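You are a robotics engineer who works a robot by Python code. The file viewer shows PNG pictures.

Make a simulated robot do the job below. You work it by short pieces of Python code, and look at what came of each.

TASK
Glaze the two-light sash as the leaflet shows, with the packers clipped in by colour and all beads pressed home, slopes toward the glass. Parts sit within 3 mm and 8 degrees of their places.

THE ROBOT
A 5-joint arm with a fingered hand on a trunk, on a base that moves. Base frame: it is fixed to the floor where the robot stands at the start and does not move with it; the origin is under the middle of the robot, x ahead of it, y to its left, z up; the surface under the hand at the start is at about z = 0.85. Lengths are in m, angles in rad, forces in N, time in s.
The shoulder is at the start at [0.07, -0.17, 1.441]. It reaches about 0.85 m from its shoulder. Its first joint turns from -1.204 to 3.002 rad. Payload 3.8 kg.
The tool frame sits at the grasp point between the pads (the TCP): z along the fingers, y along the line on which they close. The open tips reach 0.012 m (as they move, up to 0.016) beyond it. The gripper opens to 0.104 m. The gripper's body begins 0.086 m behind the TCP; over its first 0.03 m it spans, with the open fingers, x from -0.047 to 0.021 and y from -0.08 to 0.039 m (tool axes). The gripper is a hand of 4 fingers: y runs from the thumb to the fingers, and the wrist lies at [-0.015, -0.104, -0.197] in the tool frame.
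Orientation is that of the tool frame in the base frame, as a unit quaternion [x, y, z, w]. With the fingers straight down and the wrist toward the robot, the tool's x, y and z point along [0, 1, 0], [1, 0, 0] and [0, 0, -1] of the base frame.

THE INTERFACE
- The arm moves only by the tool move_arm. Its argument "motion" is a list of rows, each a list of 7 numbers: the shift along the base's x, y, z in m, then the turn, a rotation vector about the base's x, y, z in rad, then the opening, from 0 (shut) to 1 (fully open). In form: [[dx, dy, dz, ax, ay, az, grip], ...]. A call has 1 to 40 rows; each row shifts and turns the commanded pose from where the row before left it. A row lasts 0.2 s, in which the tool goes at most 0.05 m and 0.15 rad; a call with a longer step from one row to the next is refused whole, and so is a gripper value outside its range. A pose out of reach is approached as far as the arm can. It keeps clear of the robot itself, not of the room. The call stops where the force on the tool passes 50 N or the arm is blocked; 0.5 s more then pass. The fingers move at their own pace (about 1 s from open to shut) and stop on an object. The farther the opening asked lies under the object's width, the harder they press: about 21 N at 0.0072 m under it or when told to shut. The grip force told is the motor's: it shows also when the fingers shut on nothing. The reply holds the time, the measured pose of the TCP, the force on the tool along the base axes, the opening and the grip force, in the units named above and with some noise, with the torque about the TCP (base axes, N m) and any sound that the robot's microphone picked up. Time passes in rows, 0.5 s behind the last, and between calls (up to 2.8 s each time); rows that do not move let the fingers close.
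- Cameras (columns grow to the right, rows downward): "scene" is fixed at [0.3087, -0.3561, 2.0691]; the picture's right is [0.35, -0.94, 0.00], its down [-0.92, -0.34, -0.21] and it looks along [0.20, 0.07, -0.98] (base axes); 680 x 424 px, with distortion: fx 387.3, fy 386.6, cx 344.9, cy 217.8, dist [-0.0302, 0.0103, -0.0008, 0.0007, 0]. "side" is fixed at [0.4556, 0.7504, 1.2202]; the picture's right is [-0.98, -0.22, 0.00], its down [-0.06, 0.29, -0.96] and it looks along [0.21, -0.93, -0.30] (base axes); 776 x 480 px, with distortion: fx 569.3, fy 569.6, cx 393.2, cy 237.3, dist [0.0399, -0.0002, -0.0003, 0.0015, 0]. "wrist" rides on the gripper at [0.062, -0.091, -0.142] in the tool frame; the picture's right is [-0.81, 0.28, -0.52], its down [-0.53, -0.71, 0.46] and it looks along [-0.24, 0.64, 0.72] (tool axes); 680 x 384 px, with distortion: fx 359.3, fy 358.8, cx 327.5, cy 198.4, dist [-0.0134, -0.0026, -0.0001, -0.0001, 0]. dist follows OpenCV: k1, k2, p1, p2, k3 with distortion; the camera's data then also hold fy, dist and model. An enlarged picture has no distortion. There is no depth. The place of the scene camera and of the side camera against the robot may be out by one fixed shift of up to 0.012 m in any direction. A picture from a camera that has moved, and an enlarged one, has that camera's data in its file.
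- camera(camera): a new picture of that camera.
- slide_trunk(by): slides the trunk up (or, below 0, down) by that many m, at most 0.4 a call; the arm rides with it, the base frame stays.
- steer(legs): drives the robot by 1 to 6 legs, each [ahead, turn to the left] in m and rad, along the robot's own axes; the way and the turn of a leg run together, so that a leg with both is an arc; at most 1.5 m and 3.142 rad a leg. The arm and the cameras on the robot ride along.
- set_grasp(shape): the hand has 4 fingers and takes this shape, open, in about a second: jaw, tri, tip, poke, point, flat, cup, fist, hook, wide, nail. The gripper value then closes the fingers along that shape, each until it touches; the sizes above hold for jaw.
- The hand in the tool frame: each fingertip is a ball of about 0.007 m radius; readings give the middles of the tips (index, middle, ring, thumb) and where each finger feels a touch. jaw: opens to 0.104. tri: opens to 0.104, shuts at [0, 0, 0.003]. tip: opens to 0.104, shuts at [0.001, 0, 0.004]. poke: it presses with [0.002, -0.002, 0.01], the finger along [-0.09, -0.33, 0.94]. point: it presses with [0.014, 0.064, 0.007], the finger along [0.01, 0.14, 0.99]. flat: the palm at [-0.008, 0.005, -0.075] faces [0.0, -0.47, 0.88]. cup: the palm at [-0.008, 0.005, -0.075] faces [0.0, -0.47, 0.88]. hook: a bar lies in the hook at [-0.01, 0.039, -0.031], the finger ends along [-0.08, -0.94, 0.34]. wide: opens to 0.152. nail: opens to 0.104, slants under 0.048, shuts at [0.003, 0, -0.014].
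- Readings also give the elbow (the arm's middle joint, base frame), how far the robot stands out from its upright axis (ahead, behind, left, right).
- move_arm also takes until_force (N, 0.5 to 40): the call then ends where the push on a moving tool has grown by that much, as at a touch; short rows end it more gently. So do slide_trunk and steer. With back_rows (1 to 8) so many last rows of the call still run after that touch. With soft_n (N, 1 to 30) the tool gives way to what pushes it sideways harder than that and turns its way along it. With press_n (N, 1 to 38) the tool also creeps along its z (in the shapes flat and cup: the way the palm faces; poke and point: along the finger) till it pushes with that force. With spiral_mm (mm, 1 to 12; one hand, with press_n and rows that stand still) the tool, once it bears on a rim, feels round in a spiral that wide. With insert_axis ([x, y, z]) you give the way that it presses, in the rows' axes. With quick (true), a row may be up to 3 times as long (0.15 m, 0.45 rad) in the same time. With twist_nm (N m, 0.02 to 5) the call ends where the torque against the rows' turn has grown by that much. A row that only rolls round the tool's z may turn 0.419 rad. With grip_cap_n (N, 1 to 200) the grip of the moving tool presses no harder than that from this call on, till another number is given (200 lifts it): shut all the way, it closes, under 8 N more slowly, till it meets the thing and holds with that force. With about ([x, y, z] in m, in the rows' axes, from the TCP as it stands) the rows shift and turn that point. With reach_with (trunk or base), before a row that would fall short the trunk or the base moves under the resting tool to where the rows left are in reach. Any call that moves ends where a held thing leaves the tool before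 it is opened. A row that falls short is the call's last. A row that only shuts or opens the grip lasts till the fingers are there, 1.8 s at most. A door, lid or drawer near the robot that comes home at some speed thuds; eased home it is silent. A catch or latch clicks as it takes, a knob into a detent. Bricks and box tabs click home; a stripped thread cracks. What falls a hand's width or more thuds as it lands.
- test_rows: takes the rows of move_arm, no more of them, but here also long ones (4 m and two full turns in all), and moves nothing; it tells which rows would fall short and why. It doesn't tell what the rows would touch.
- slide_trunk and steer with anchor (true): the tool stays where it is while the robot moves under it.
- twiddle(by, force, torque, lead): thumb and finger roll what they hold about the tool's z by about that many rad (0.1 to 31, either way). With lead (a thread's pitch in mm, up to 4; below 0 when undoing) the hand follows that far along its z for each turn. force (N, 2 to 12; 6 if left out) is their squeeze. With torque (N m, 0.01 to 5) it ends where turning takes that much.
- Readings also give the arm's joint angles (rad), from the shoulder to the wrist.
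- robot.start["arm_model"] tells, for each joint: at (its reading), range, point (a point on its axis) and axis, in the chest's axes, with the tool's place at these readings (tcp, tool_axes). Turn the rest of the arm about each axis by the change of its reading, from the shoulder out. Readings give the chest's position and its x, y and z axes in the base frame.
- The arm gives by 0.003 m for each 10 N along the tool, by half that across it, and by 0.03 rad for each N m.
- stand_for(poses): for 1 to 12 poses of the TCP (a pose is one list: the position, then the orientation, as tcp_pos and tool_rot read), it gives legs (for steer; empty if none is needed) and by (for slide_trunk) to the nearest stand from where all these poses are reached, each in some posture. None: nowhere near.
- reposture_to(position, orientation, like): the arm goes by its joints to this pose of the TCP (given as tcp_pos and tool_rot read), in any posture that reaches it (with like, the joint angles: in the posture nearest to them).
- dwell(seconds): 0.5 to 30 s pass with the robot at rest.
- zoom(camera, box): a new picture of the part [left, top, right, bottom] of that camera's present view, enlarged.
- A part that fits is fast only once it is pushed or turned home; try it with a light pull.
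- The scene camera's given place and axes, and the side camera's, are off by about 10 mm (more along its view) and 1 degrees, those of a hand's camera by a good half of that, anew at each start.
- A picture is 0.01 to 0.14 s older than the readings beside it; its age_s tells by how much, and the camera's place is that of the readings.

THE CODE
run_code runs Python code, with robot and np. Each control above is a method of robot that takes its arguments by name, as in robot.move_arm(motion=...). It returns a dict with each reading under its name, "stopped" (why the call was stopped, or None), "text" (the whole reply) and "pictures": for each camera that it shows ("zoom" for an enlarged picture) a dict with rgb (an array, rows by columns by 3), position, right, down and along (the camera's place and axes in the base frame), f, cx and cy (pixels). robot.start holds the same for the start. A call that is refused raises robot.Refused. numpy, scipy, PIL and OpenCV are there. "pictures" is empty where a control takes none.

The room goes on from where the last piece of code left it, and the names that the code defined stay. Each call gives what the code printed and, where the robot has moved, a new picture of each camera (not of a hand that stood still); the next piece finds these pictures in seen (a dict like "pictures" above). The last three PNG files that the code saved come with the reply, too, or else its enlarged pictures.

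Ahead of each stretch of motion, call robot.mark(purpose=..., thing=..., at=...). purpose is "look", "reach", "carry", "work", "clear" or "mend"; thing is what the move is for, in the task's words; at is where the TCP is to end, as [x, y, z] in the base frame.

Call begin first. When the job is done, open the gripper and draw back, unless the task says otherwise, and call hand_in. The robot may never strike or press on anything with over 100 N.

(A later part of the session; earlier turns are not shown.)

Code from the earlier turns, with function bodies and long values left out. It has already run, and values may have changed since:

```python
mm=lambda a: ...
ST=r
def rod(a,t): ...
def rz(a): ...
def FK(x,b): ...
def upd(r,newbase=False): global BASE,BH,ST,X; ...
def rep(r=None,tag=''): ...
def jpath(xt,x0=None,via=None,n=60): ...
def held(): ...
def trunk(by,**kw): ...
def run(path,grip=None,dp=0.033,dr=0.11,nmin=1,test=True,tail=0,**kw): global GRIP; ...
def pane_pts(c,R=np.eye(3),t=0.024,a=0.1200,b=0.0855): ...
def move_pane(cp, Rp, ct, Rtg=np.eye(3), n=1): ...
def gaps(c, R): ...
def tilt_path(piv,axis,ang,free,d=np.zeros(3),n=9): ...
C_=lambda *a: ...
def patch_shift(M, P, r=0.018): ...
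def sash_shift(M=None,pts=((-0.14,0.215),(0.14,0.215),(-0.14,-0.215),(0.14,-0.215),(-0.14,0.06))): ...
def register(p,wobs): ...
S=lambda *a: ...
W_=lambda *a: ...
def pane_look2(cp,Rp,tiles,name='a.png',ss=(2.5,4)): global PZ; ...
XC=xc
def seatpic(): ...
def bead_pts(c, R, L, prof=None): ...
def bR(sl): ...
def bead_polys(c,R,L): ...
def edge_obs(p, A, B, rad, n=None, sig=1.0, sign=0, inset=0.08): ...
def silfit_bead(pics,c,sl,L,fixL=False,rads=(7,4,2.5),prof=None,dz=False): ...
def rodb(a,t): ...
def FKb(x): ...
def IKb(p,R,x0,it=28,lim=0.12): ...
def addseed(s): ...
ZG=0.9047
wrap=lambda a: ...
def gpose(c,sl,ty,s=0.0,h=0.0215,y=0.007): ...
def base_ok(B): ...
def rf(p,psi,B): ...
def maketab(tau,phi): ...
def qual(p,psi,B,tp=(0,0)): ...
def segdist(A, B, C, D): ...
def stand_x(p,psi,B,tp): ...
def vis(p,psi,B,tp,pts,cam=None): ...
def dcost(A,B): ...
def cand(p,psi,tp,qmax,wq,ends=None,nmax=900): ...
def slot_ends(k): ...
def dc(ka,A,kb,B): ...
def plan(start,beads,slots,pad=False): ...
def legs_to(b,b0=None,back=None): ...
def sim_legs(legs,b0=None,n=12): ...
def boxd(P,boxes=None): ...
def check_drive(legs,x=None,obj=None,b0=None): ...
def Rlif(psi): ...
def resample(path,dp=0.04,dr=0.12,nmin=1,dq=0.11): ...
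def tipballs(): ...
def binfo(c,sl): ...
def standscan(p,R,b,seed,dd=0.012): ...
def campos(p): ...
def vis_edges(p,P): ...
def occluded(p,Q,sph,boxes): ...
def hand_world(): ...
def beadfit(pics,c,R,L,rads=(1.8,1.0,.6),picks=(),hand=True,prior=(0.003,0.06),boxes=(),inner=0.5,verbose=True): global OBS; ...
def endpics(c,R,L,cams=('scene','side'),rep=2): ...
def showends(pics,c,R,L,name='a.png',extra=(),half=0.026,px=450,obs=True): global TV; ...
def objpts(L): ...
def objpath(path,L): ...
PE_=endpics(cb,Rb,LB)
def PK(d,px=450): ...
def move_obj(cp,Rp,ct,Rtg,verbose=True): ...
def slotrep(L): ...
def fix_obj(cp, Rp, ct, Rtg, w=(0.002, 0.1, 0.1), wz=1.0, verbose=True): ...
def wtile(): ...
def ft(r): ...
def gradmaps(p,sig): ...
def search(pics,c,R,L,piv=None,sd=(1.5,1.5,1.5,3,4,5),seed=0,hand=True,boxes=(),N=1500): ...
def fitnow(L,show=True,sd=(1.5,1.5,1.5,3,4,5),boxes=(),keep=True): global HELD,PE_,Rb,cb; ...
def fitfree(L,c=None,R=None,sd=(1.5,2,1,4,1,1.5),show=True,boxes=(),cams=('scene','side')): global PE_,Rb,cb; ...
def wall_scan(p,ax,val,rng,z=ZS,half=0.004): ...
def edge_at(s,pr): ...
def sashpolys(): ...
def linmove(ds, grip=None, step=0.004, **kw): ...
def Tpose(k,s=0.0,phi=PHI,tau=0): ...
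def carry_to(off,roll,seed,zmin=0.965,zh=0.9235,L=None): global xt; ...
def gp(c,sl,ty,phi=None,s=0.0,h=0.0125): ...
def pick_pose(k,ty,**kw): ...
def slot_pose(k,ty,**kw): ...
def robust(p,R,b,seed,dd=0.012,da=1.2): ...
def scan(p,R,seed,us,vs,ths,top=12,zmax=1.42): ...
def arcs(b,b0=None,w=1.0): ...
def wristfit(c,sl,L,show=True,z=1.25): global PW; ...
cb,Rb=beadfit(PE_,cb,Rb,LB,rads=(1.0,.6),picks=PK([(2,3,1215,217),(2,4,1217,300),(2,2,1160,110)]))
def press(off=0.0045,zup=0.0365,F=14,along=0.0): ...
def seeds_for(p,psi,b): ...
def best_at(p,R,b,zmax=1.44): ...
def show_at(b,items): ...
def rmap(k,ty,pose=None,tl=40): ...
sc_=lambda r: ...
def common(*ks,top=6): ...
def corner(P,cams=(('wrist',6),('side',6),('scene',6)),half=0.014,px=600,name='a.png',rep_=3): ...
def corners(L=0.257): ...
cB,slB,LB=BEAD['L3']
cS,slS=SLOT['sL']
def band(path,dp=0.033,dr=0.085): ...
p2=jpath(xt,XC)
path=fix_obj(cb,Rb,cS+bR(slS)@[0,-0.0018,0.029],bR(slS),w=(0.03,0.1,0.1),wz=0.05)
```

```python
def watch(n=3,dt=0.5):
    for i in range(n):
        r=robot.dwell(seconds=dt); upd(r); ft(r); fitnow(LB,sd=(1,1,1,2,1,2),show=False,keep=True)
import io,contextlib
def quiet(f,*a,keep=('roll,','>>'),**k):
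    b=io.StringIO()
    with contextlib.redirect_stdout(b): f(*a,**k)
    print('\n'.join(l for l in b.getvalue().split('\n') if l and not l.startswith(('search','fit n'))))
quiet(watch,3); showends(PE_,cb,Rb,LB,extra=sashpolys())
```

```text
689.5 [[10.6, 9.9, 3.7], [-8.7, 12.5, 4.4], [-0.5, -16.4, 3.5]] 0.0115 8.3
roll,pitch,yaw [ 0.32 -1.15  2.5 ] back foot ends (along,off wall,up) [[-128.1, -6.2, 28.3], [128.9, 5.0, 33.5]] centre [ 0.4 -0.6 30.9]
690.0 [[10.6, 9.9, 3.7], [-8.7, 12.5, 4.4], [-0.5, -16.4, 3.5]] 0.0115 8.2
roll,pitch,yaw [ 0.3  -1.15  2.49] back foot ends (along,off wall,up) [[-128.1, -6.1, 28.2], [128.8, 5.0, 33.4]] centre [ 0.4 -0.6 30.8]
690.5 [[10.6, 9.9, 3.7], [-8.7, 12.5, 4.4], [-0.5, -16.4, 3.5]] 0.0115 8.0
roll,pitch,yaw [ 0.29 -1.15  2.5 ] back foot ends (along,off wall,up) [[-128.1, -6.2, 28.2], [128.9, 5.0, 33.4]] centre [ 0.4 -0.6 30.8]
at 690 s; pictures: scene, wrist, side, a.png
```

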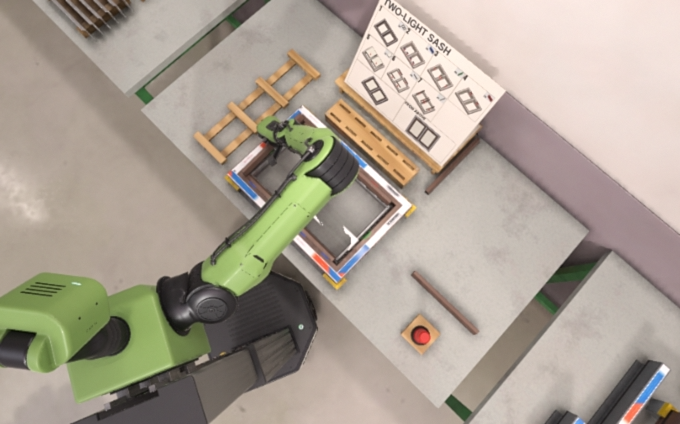

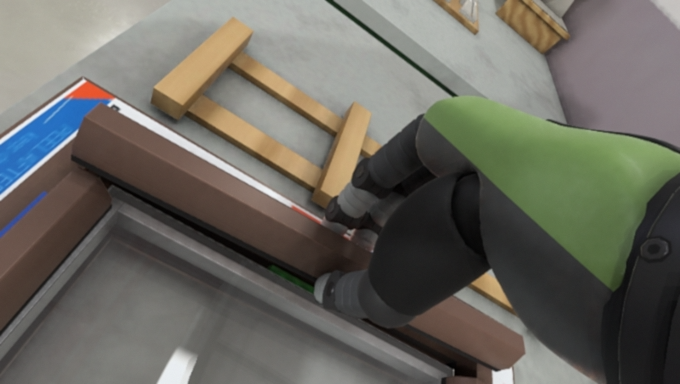

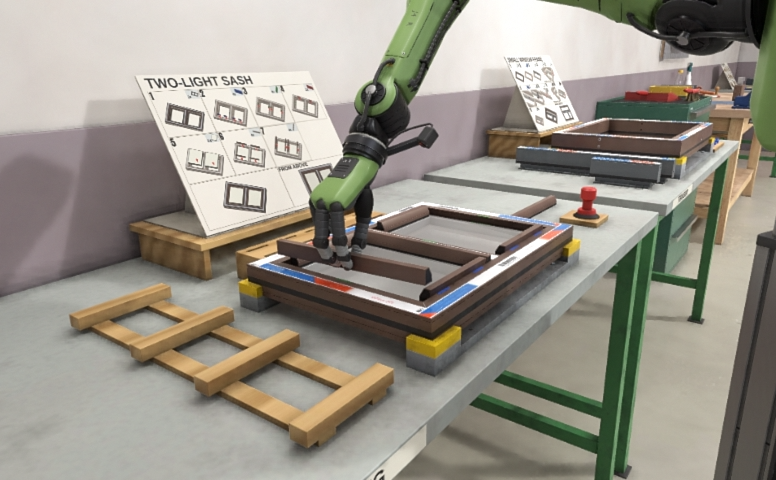

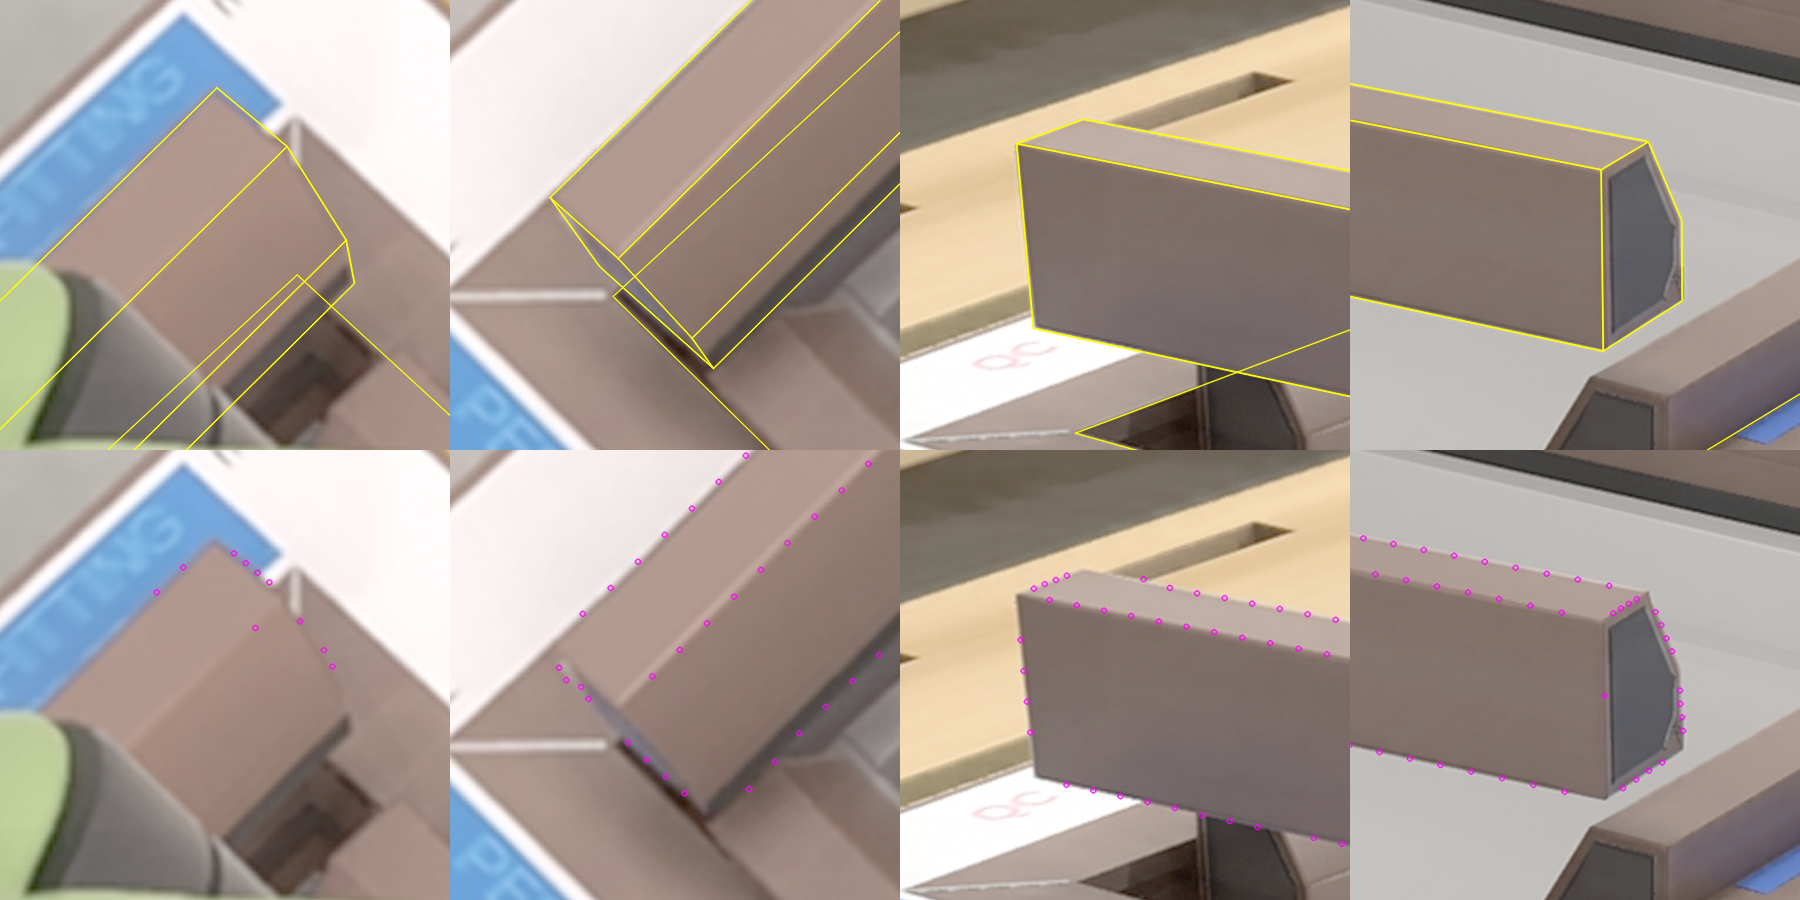

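```python
path=fix_obj(cb,Rb,cS+bR(slS)@[0,-0.006,0.029],bR(slS)@rz(np.radians(0.9)),w=(0.01,0.1,0.1),wz=0.05)
run(path,nmin=3); rep()
quiet(fitnow,LB,sd=(1,1,1,2,.7,1.5))
```

```text
q [-0.81  2.06  1.83  0.01  1.78] err [-0. -0.  4.] rot err [ 0.6  0.  -0. ] tcp move [-0.   5.5  2.2] zmin 932.9
   band -2.5..5.0 mm
 t 691.4 tcp [  0.4 204.2 951.8] fk [  1.2 203.9 951.8] F [ 0.3 -0.5  0.7] w 0.0109 g 8.0 zc 1.2755  {'touch': [[0.0107, 0.0065, 0.0041], [-0.01, 0.005, 0.0033], None, [0.0002, -0.0126, 0.0032]]}
roll,pitch,yaw [-0.05  0.22  0.15] back foot ends (along,off wall,up) [[-128.4, -6.6, 34.4], [128.9, -5.9, 33.4]] centre [ 0.3 -6.2 33.9]
at 691 s; pictures: scene, wrist, side, a.png
```

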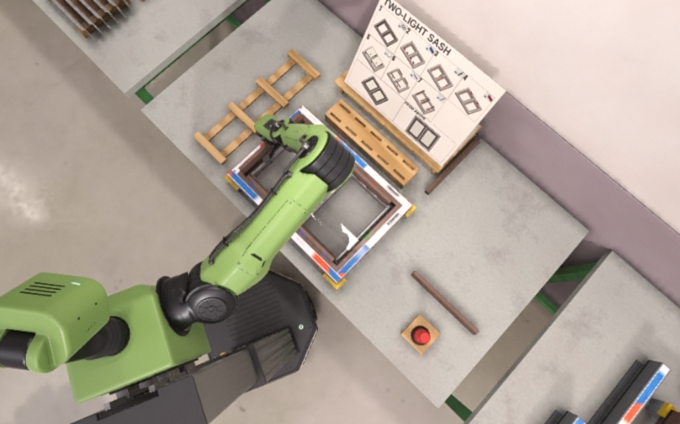

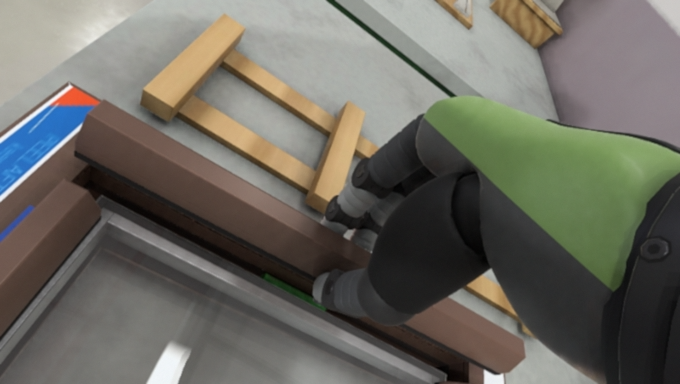

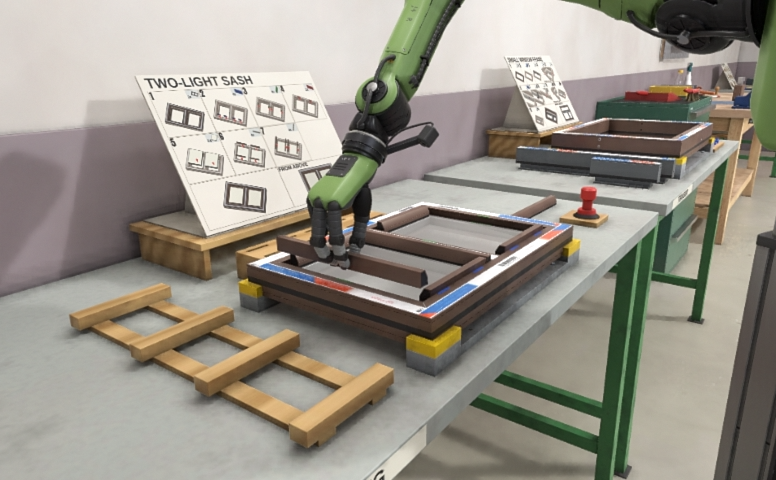

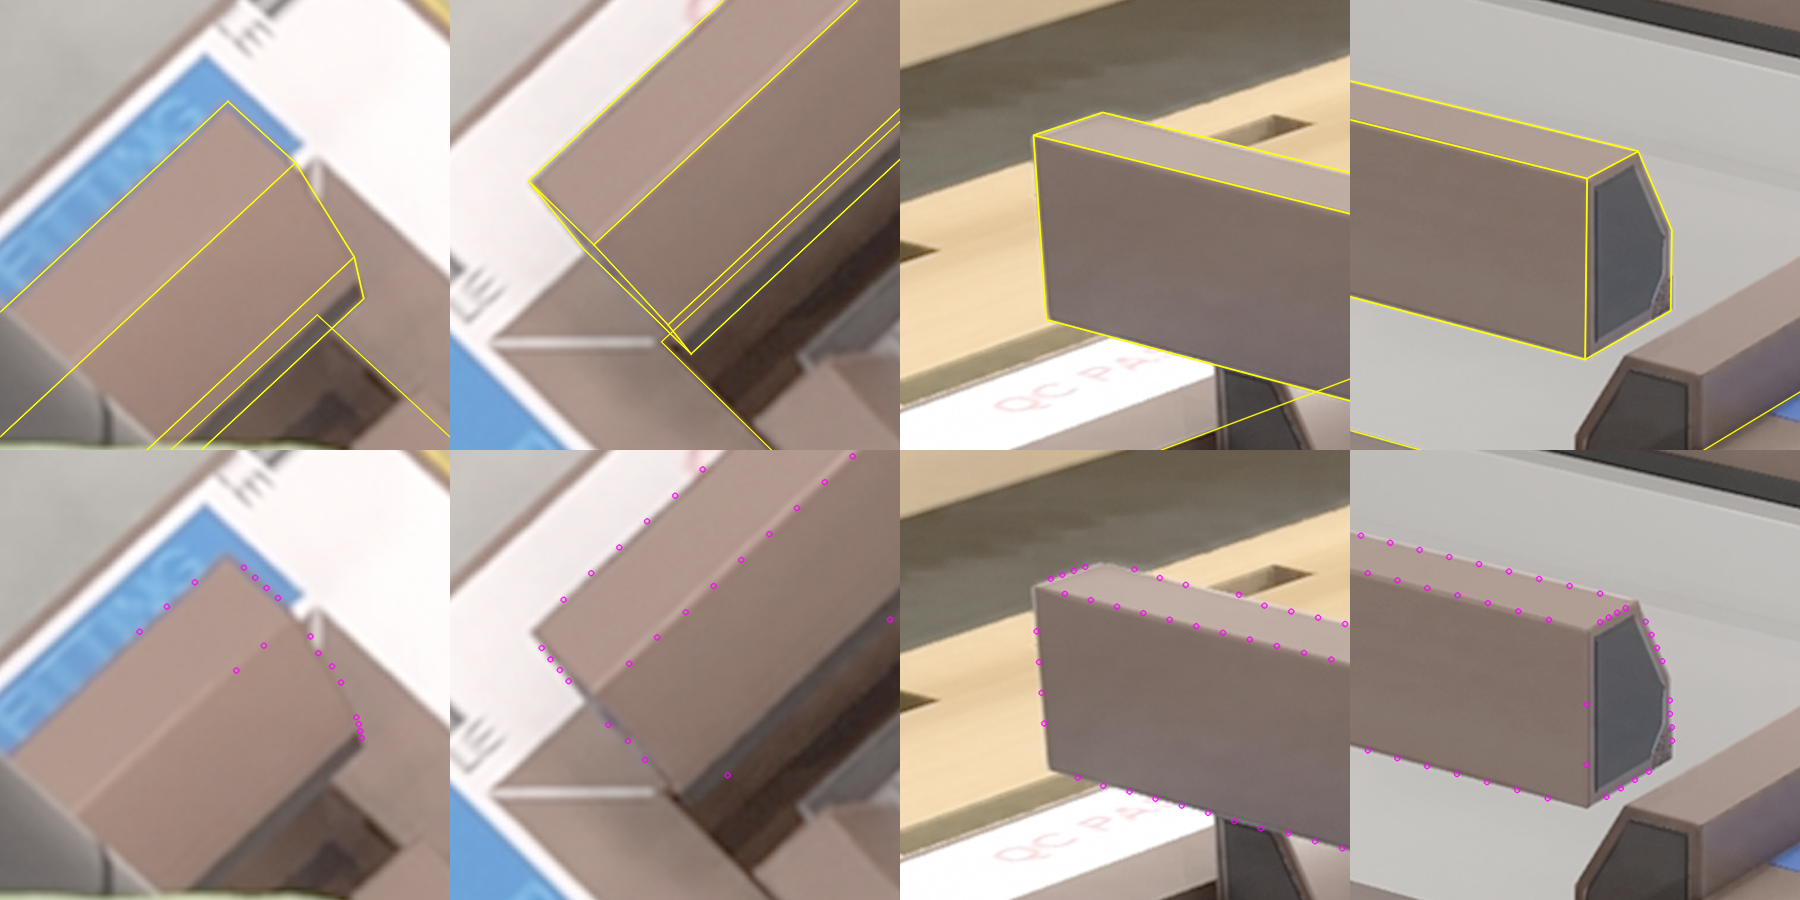

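```python
def slide_in(off=0.0013,along=0.0,zend=0.0165,w=(0.03,0.1,0.1),go=False,yaw=0.0,pitch=0.0):
    z0=cb[2]-ZG; Rg=bR(slS)@rod([0,1,0],np.radians(pitch))@rz(np.radians(yaw)); path=fix_obj(cb,Rb,cS+bR(slS)@[along,off,z0],Rg,w=w,wz=0.02)
    dz=FK(path[-1],BASE)[0][2]-FK(path[0],BASE)[0][2]; by=zend-dz-z0; print('dz',mm(dz),'trunk',mm(by),'start height',mm(z0+by))
    if go:
        dq=path[-1]-path[0]; trunk(by); rep(); run(jpath(XC+dq,XC,n=10),dp=0.004,nmin=2); rep(); ft(ST)
slide_in()
```

```text
q [-0.82  2.03  1.82  0.01  1.76] err [ 0.   0.  -7.8] rot err [-0.02 -0.    0.  ] tcp move [ 0.3 -7.5 -7.8] zmin 930.7
dz -7.8 trunk -9.6 start height 24.3
at 691 s; pictures: none, as the robot has not moved
```

```python
slide_in(go=True); quiet(fitnow,LB,sd=(1,1,1,2,.7,.7)); binfo(cb,slS)
```

```text
q [-0.82  2.03  1.82  0.01  1.76] err [ 0.   0.  -7.8] rot err [-0.02 -0.    0.  ] tcp move [ 0.3 -7.5 -7.8] zmin 930.7
dz -7.8 trunk -9.6 start height 24.3
 t 692.3 tcp [  1.1 203.8 942.8] fk [  1.  204.2 943. ] F [ 0.9 -1.3 -0.5] w 0.0109 g 7.9 zc 1.2666  {'touch': [[0.0097, 0.0065, 0.0037], [-0.0094, 0.0059, 0.0024], None, [-0.0005, -0.0123, 0.0026]]}
   band -3.0..4.0 mm
 t 693.3 tcp [  1.2 196.4 934. ] fk [  2.1 196.8 934.7] F [-0.6  0.8 -0.6] w 0.0108 g 7.7 zc 1.2659  {'touch': [[0.0107, 0.0059, 0.004], [-0.0105, 0.0069, 0.0034], None, [-0.0008, -0.0113, 0.0031]]}
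693.3 [[10.6, 9.9, 3.7], [-8.7, 12.5, 4.4], [0.0, -16.6, 2.9]] 0.0108 7.7
roll,pitch,yaw [-0.31  0.46 -0.04] back foot ends (along,off wall,up) [[-128.8, 1.0, 18.0], [128.4, 0.8, 15.9]] centre [-0.2  0.9 16.9]
tips in bead frame [[9.8, -2.7, 9.0], [-9.6, -4.3, 8.1], [0.6, 24.3, 9.1]] tcp [-0.7  7.5 12.7]
at 693 s; pictures: scene, wrist, side, a.png
```

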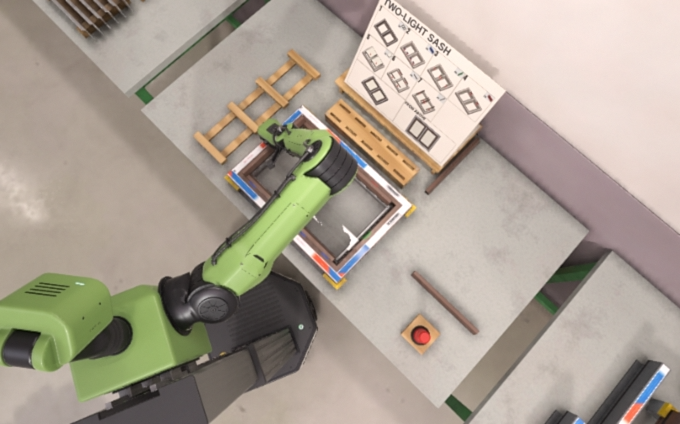

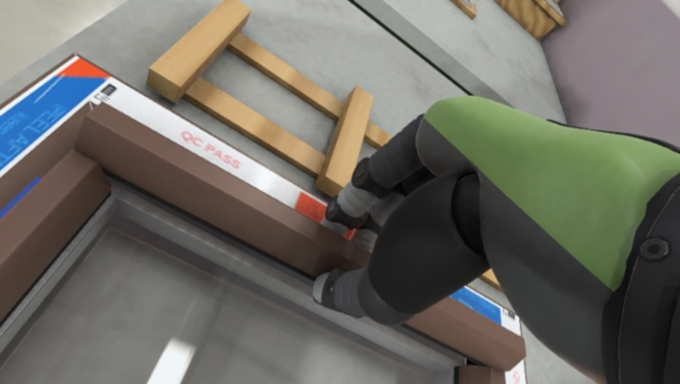

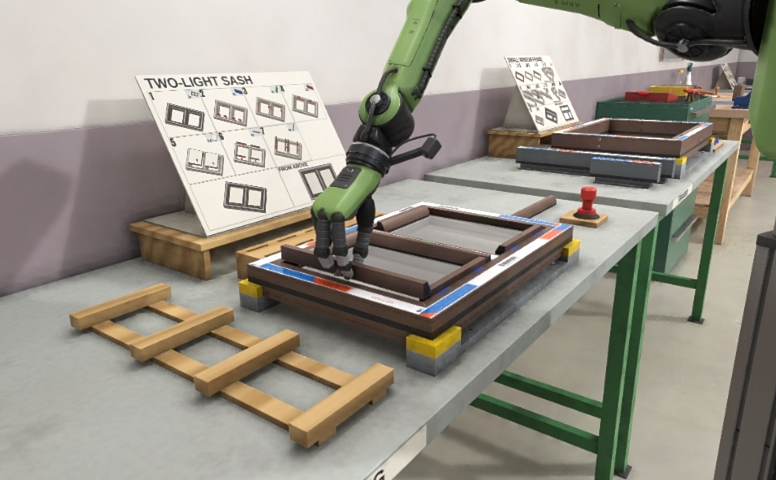

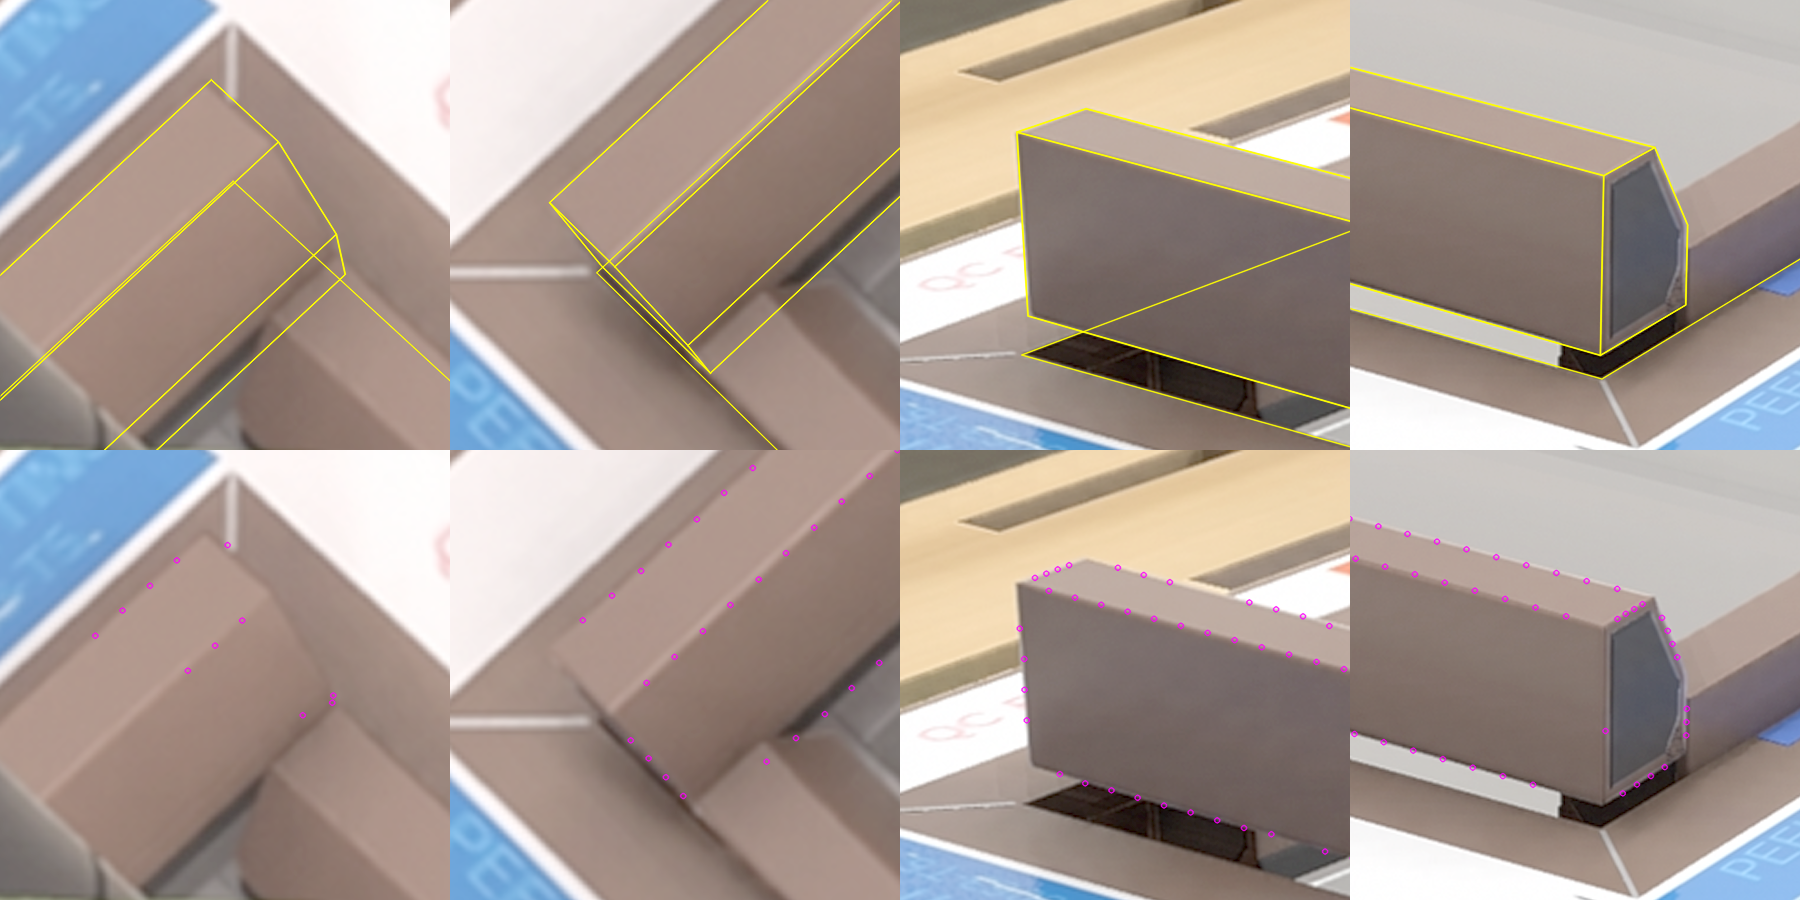

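```python
r=trunk(-0.008,until_force=2.5); rep(); ft(r)
quiet(fitnow,LB,sd=(.7,.7,1,2,.5,.4),show=False); binfo(cb,slS); corners()
```

```text
t 694.4 tcp [  2.  197.1 930.2] fk [  2.1 197.1 930.1] F [-0.4  0.2  0.1] w 0.0108 g 8.3 zc 1.2608 the force on the tool changed by as much as was asked; the commanded pose is now the measured one {'touch': [[0.0083, 0.0056, 0.005], [-0.0095, 0.0062, 0.0025], None, [0.0, -0.0126, 0.0035]]}
694.4 [[10.6, 9.9, 3.7], [-8.3, 10.7, 3.9], [0.0, -16.6, 2.9]] 0.0108 8.3
roll,pitch,yaw [-1.48  0.47 -0.09] back foot ends (along,off wall,up) [[-129.3, 1.0, 13.2], [127.9, 0.6, 11.1]] centre [-0.7  0.8 12.2]
tips in bead frame [[9.5, -3.3, 10.0], [-9.4, -3.2, 9.6], [0.3, 23.7, 10.0]] tcp [-0.6  7.2 13.3]
at 694 s; pictures: scene, wrist, side, a.png
```

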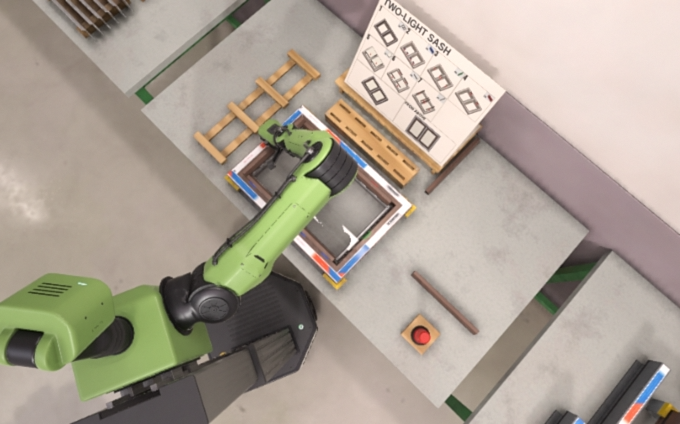

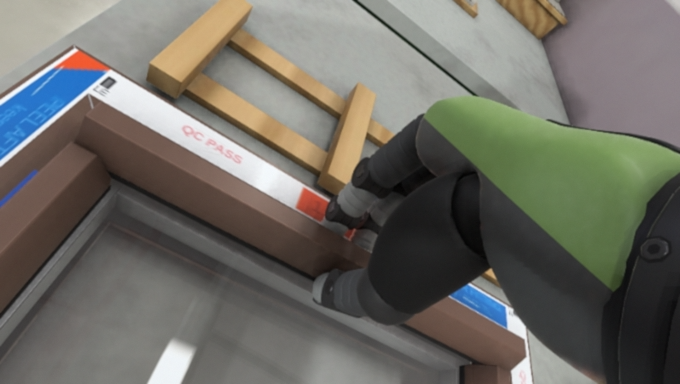

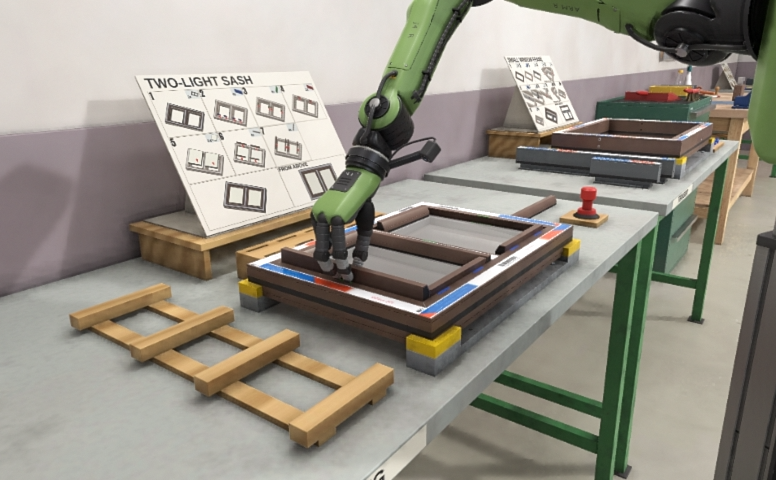

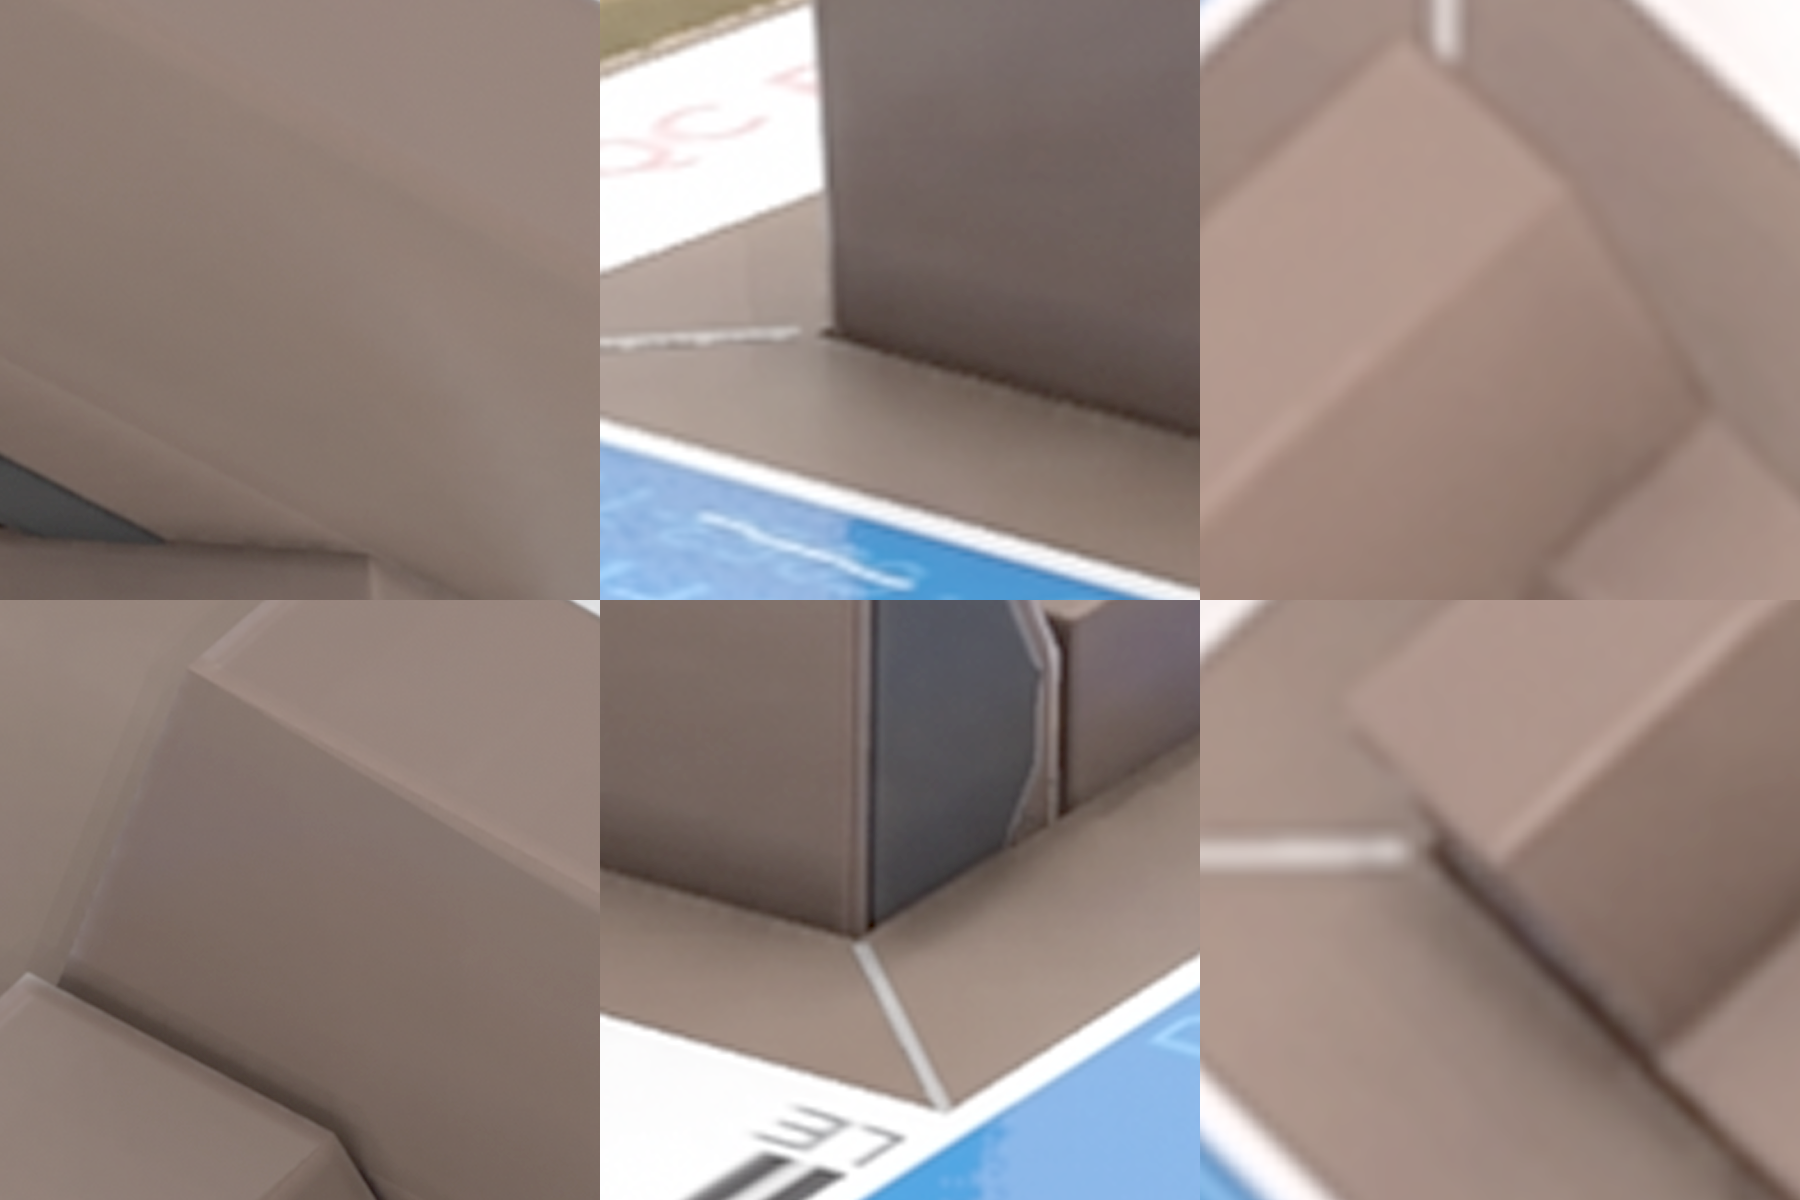

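```python
d=bR(slS)@np.array([0.0011,0,0]); path=fix_obj(cb,Rb,cb+d,Rb,w=(0.01,0.1,0.1),wz=0.3)
run(path,nmin=1); rep(); ft(ST)
quiet(fitnow,LB,sd=(.7,.7,1,2,.5,.4),show=False); corners()
```

```text
q [-0.82  2.04  1.83  0.    1.76] err [ 0.  0. -0.] rot err [-0.09 -0.    0.  ] tcp move [-1.1 -0.  -0. ] zmin 915.3
 t 694.8 tcp [  1.4 196.7 928.8] fk [  1.4 196.9 929.2] F [ 0.2  0.8 -0.2] w 0.0108 g 8.1 zc 1.2605  {'touch': [[0.01, 0.0075, 0.0052], [-0.0106, 0.0075, 0.0028], None, [0.0002, -0.0124, 0.003]]}
694.8 [[10.6, 9.9, 3.7], [-8.9, 12.5, 4.3], [0.0, -16.6, 2.9]] 0.0108 8.1
roll,pitch,yaw [-1.43  0.4  -0.05] back foot ends (along,off wall,up) [[-129.3, 1.1, 13.2], [127.9, 0.8, 11.4]] centre [-0.7  1.  12.3]
at 695 s; pictures: scene, wrist, side, a.png
```

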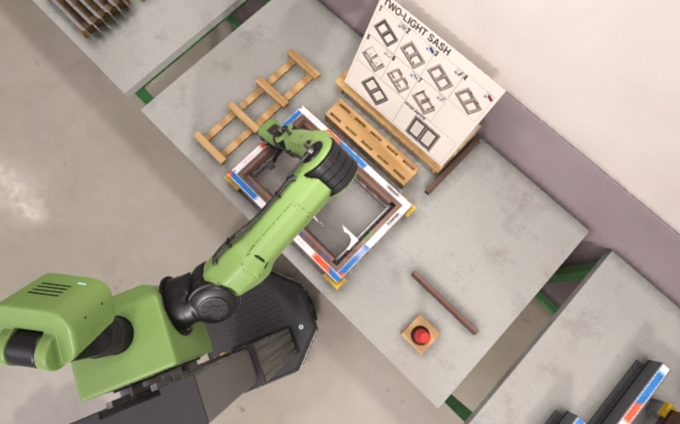

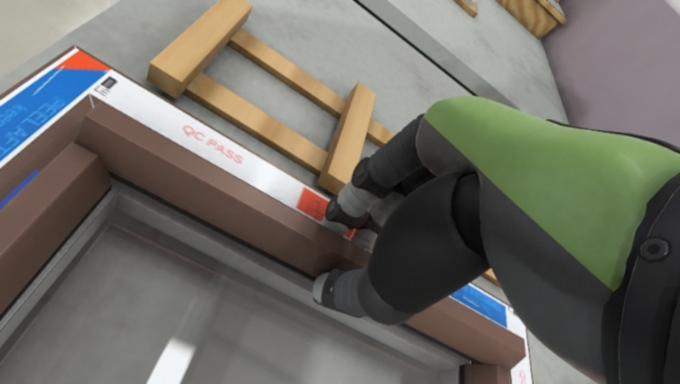

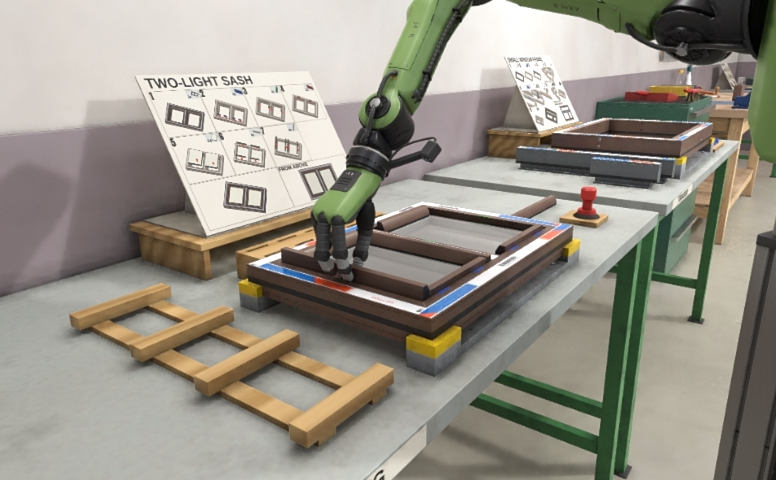

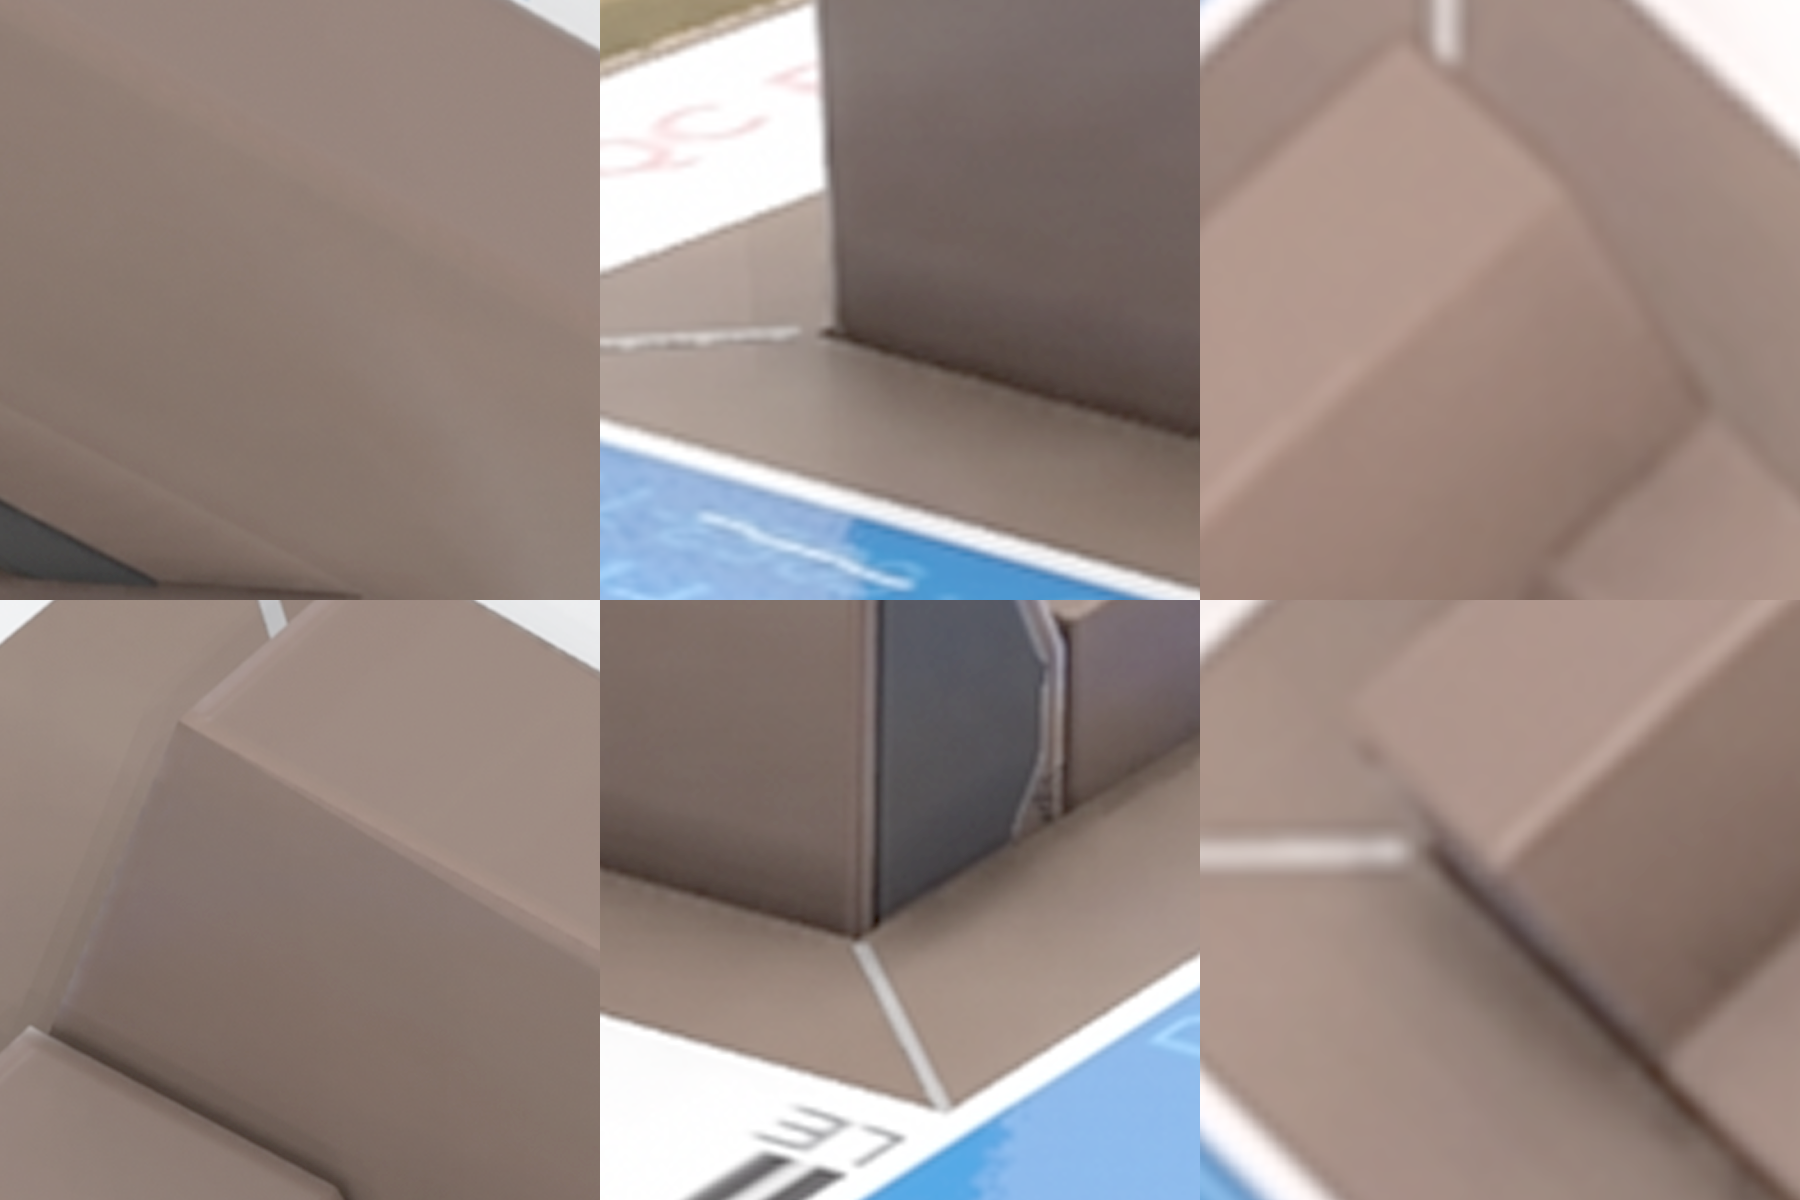

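```python
d=bR(slS)@np.array([0.0012,0,0]); path=fix_obj(cb,Rb,cb+d,Rb,w=(0.01,0.1,0.1),wz=0.3)
run(path,nmin=1); rep(); ft(ST)
quiet(fitnow,LB,sd=(.7,.7,1,2,.5,.4),show=False); corners()
```

```text
q [-0.82  2.03  1.83 -0.    1.76] err [ 0.  0. -0.] rot err [-0.1 -0.   0. ] tcp move [-1.2 -0.  -0. ] zmin 915.6
 t 695.3 tcp [  0.9 198.  930.2] fk [ -0.2 197.  929.9] F [2.4 0.6 1.2] w 0.0108 g 8.0 zc 1.2611  {'touch': [[0.0085, 0.0072, 0.0062], [-0.0103, 0.0072, 0.0042], None, [0.0007, -0.0121, 0.0034]]}
695.3 [[10.6, 9.9, 3.7], [-8.9, 12.5, 4.3], [0.0, -16.6, 2.9]] 0.0108 8.0
roll,pitch,yaw [-1.76  0.41 -0.02] back foot ends (along,off wall,up) [[-128.2, 0.9, 13.2], [129.0, 0.8, 11.4]] centre [ 0.4  0.8 12.3]
at 695 s; pictures: scene, wrist, side, a.png
```

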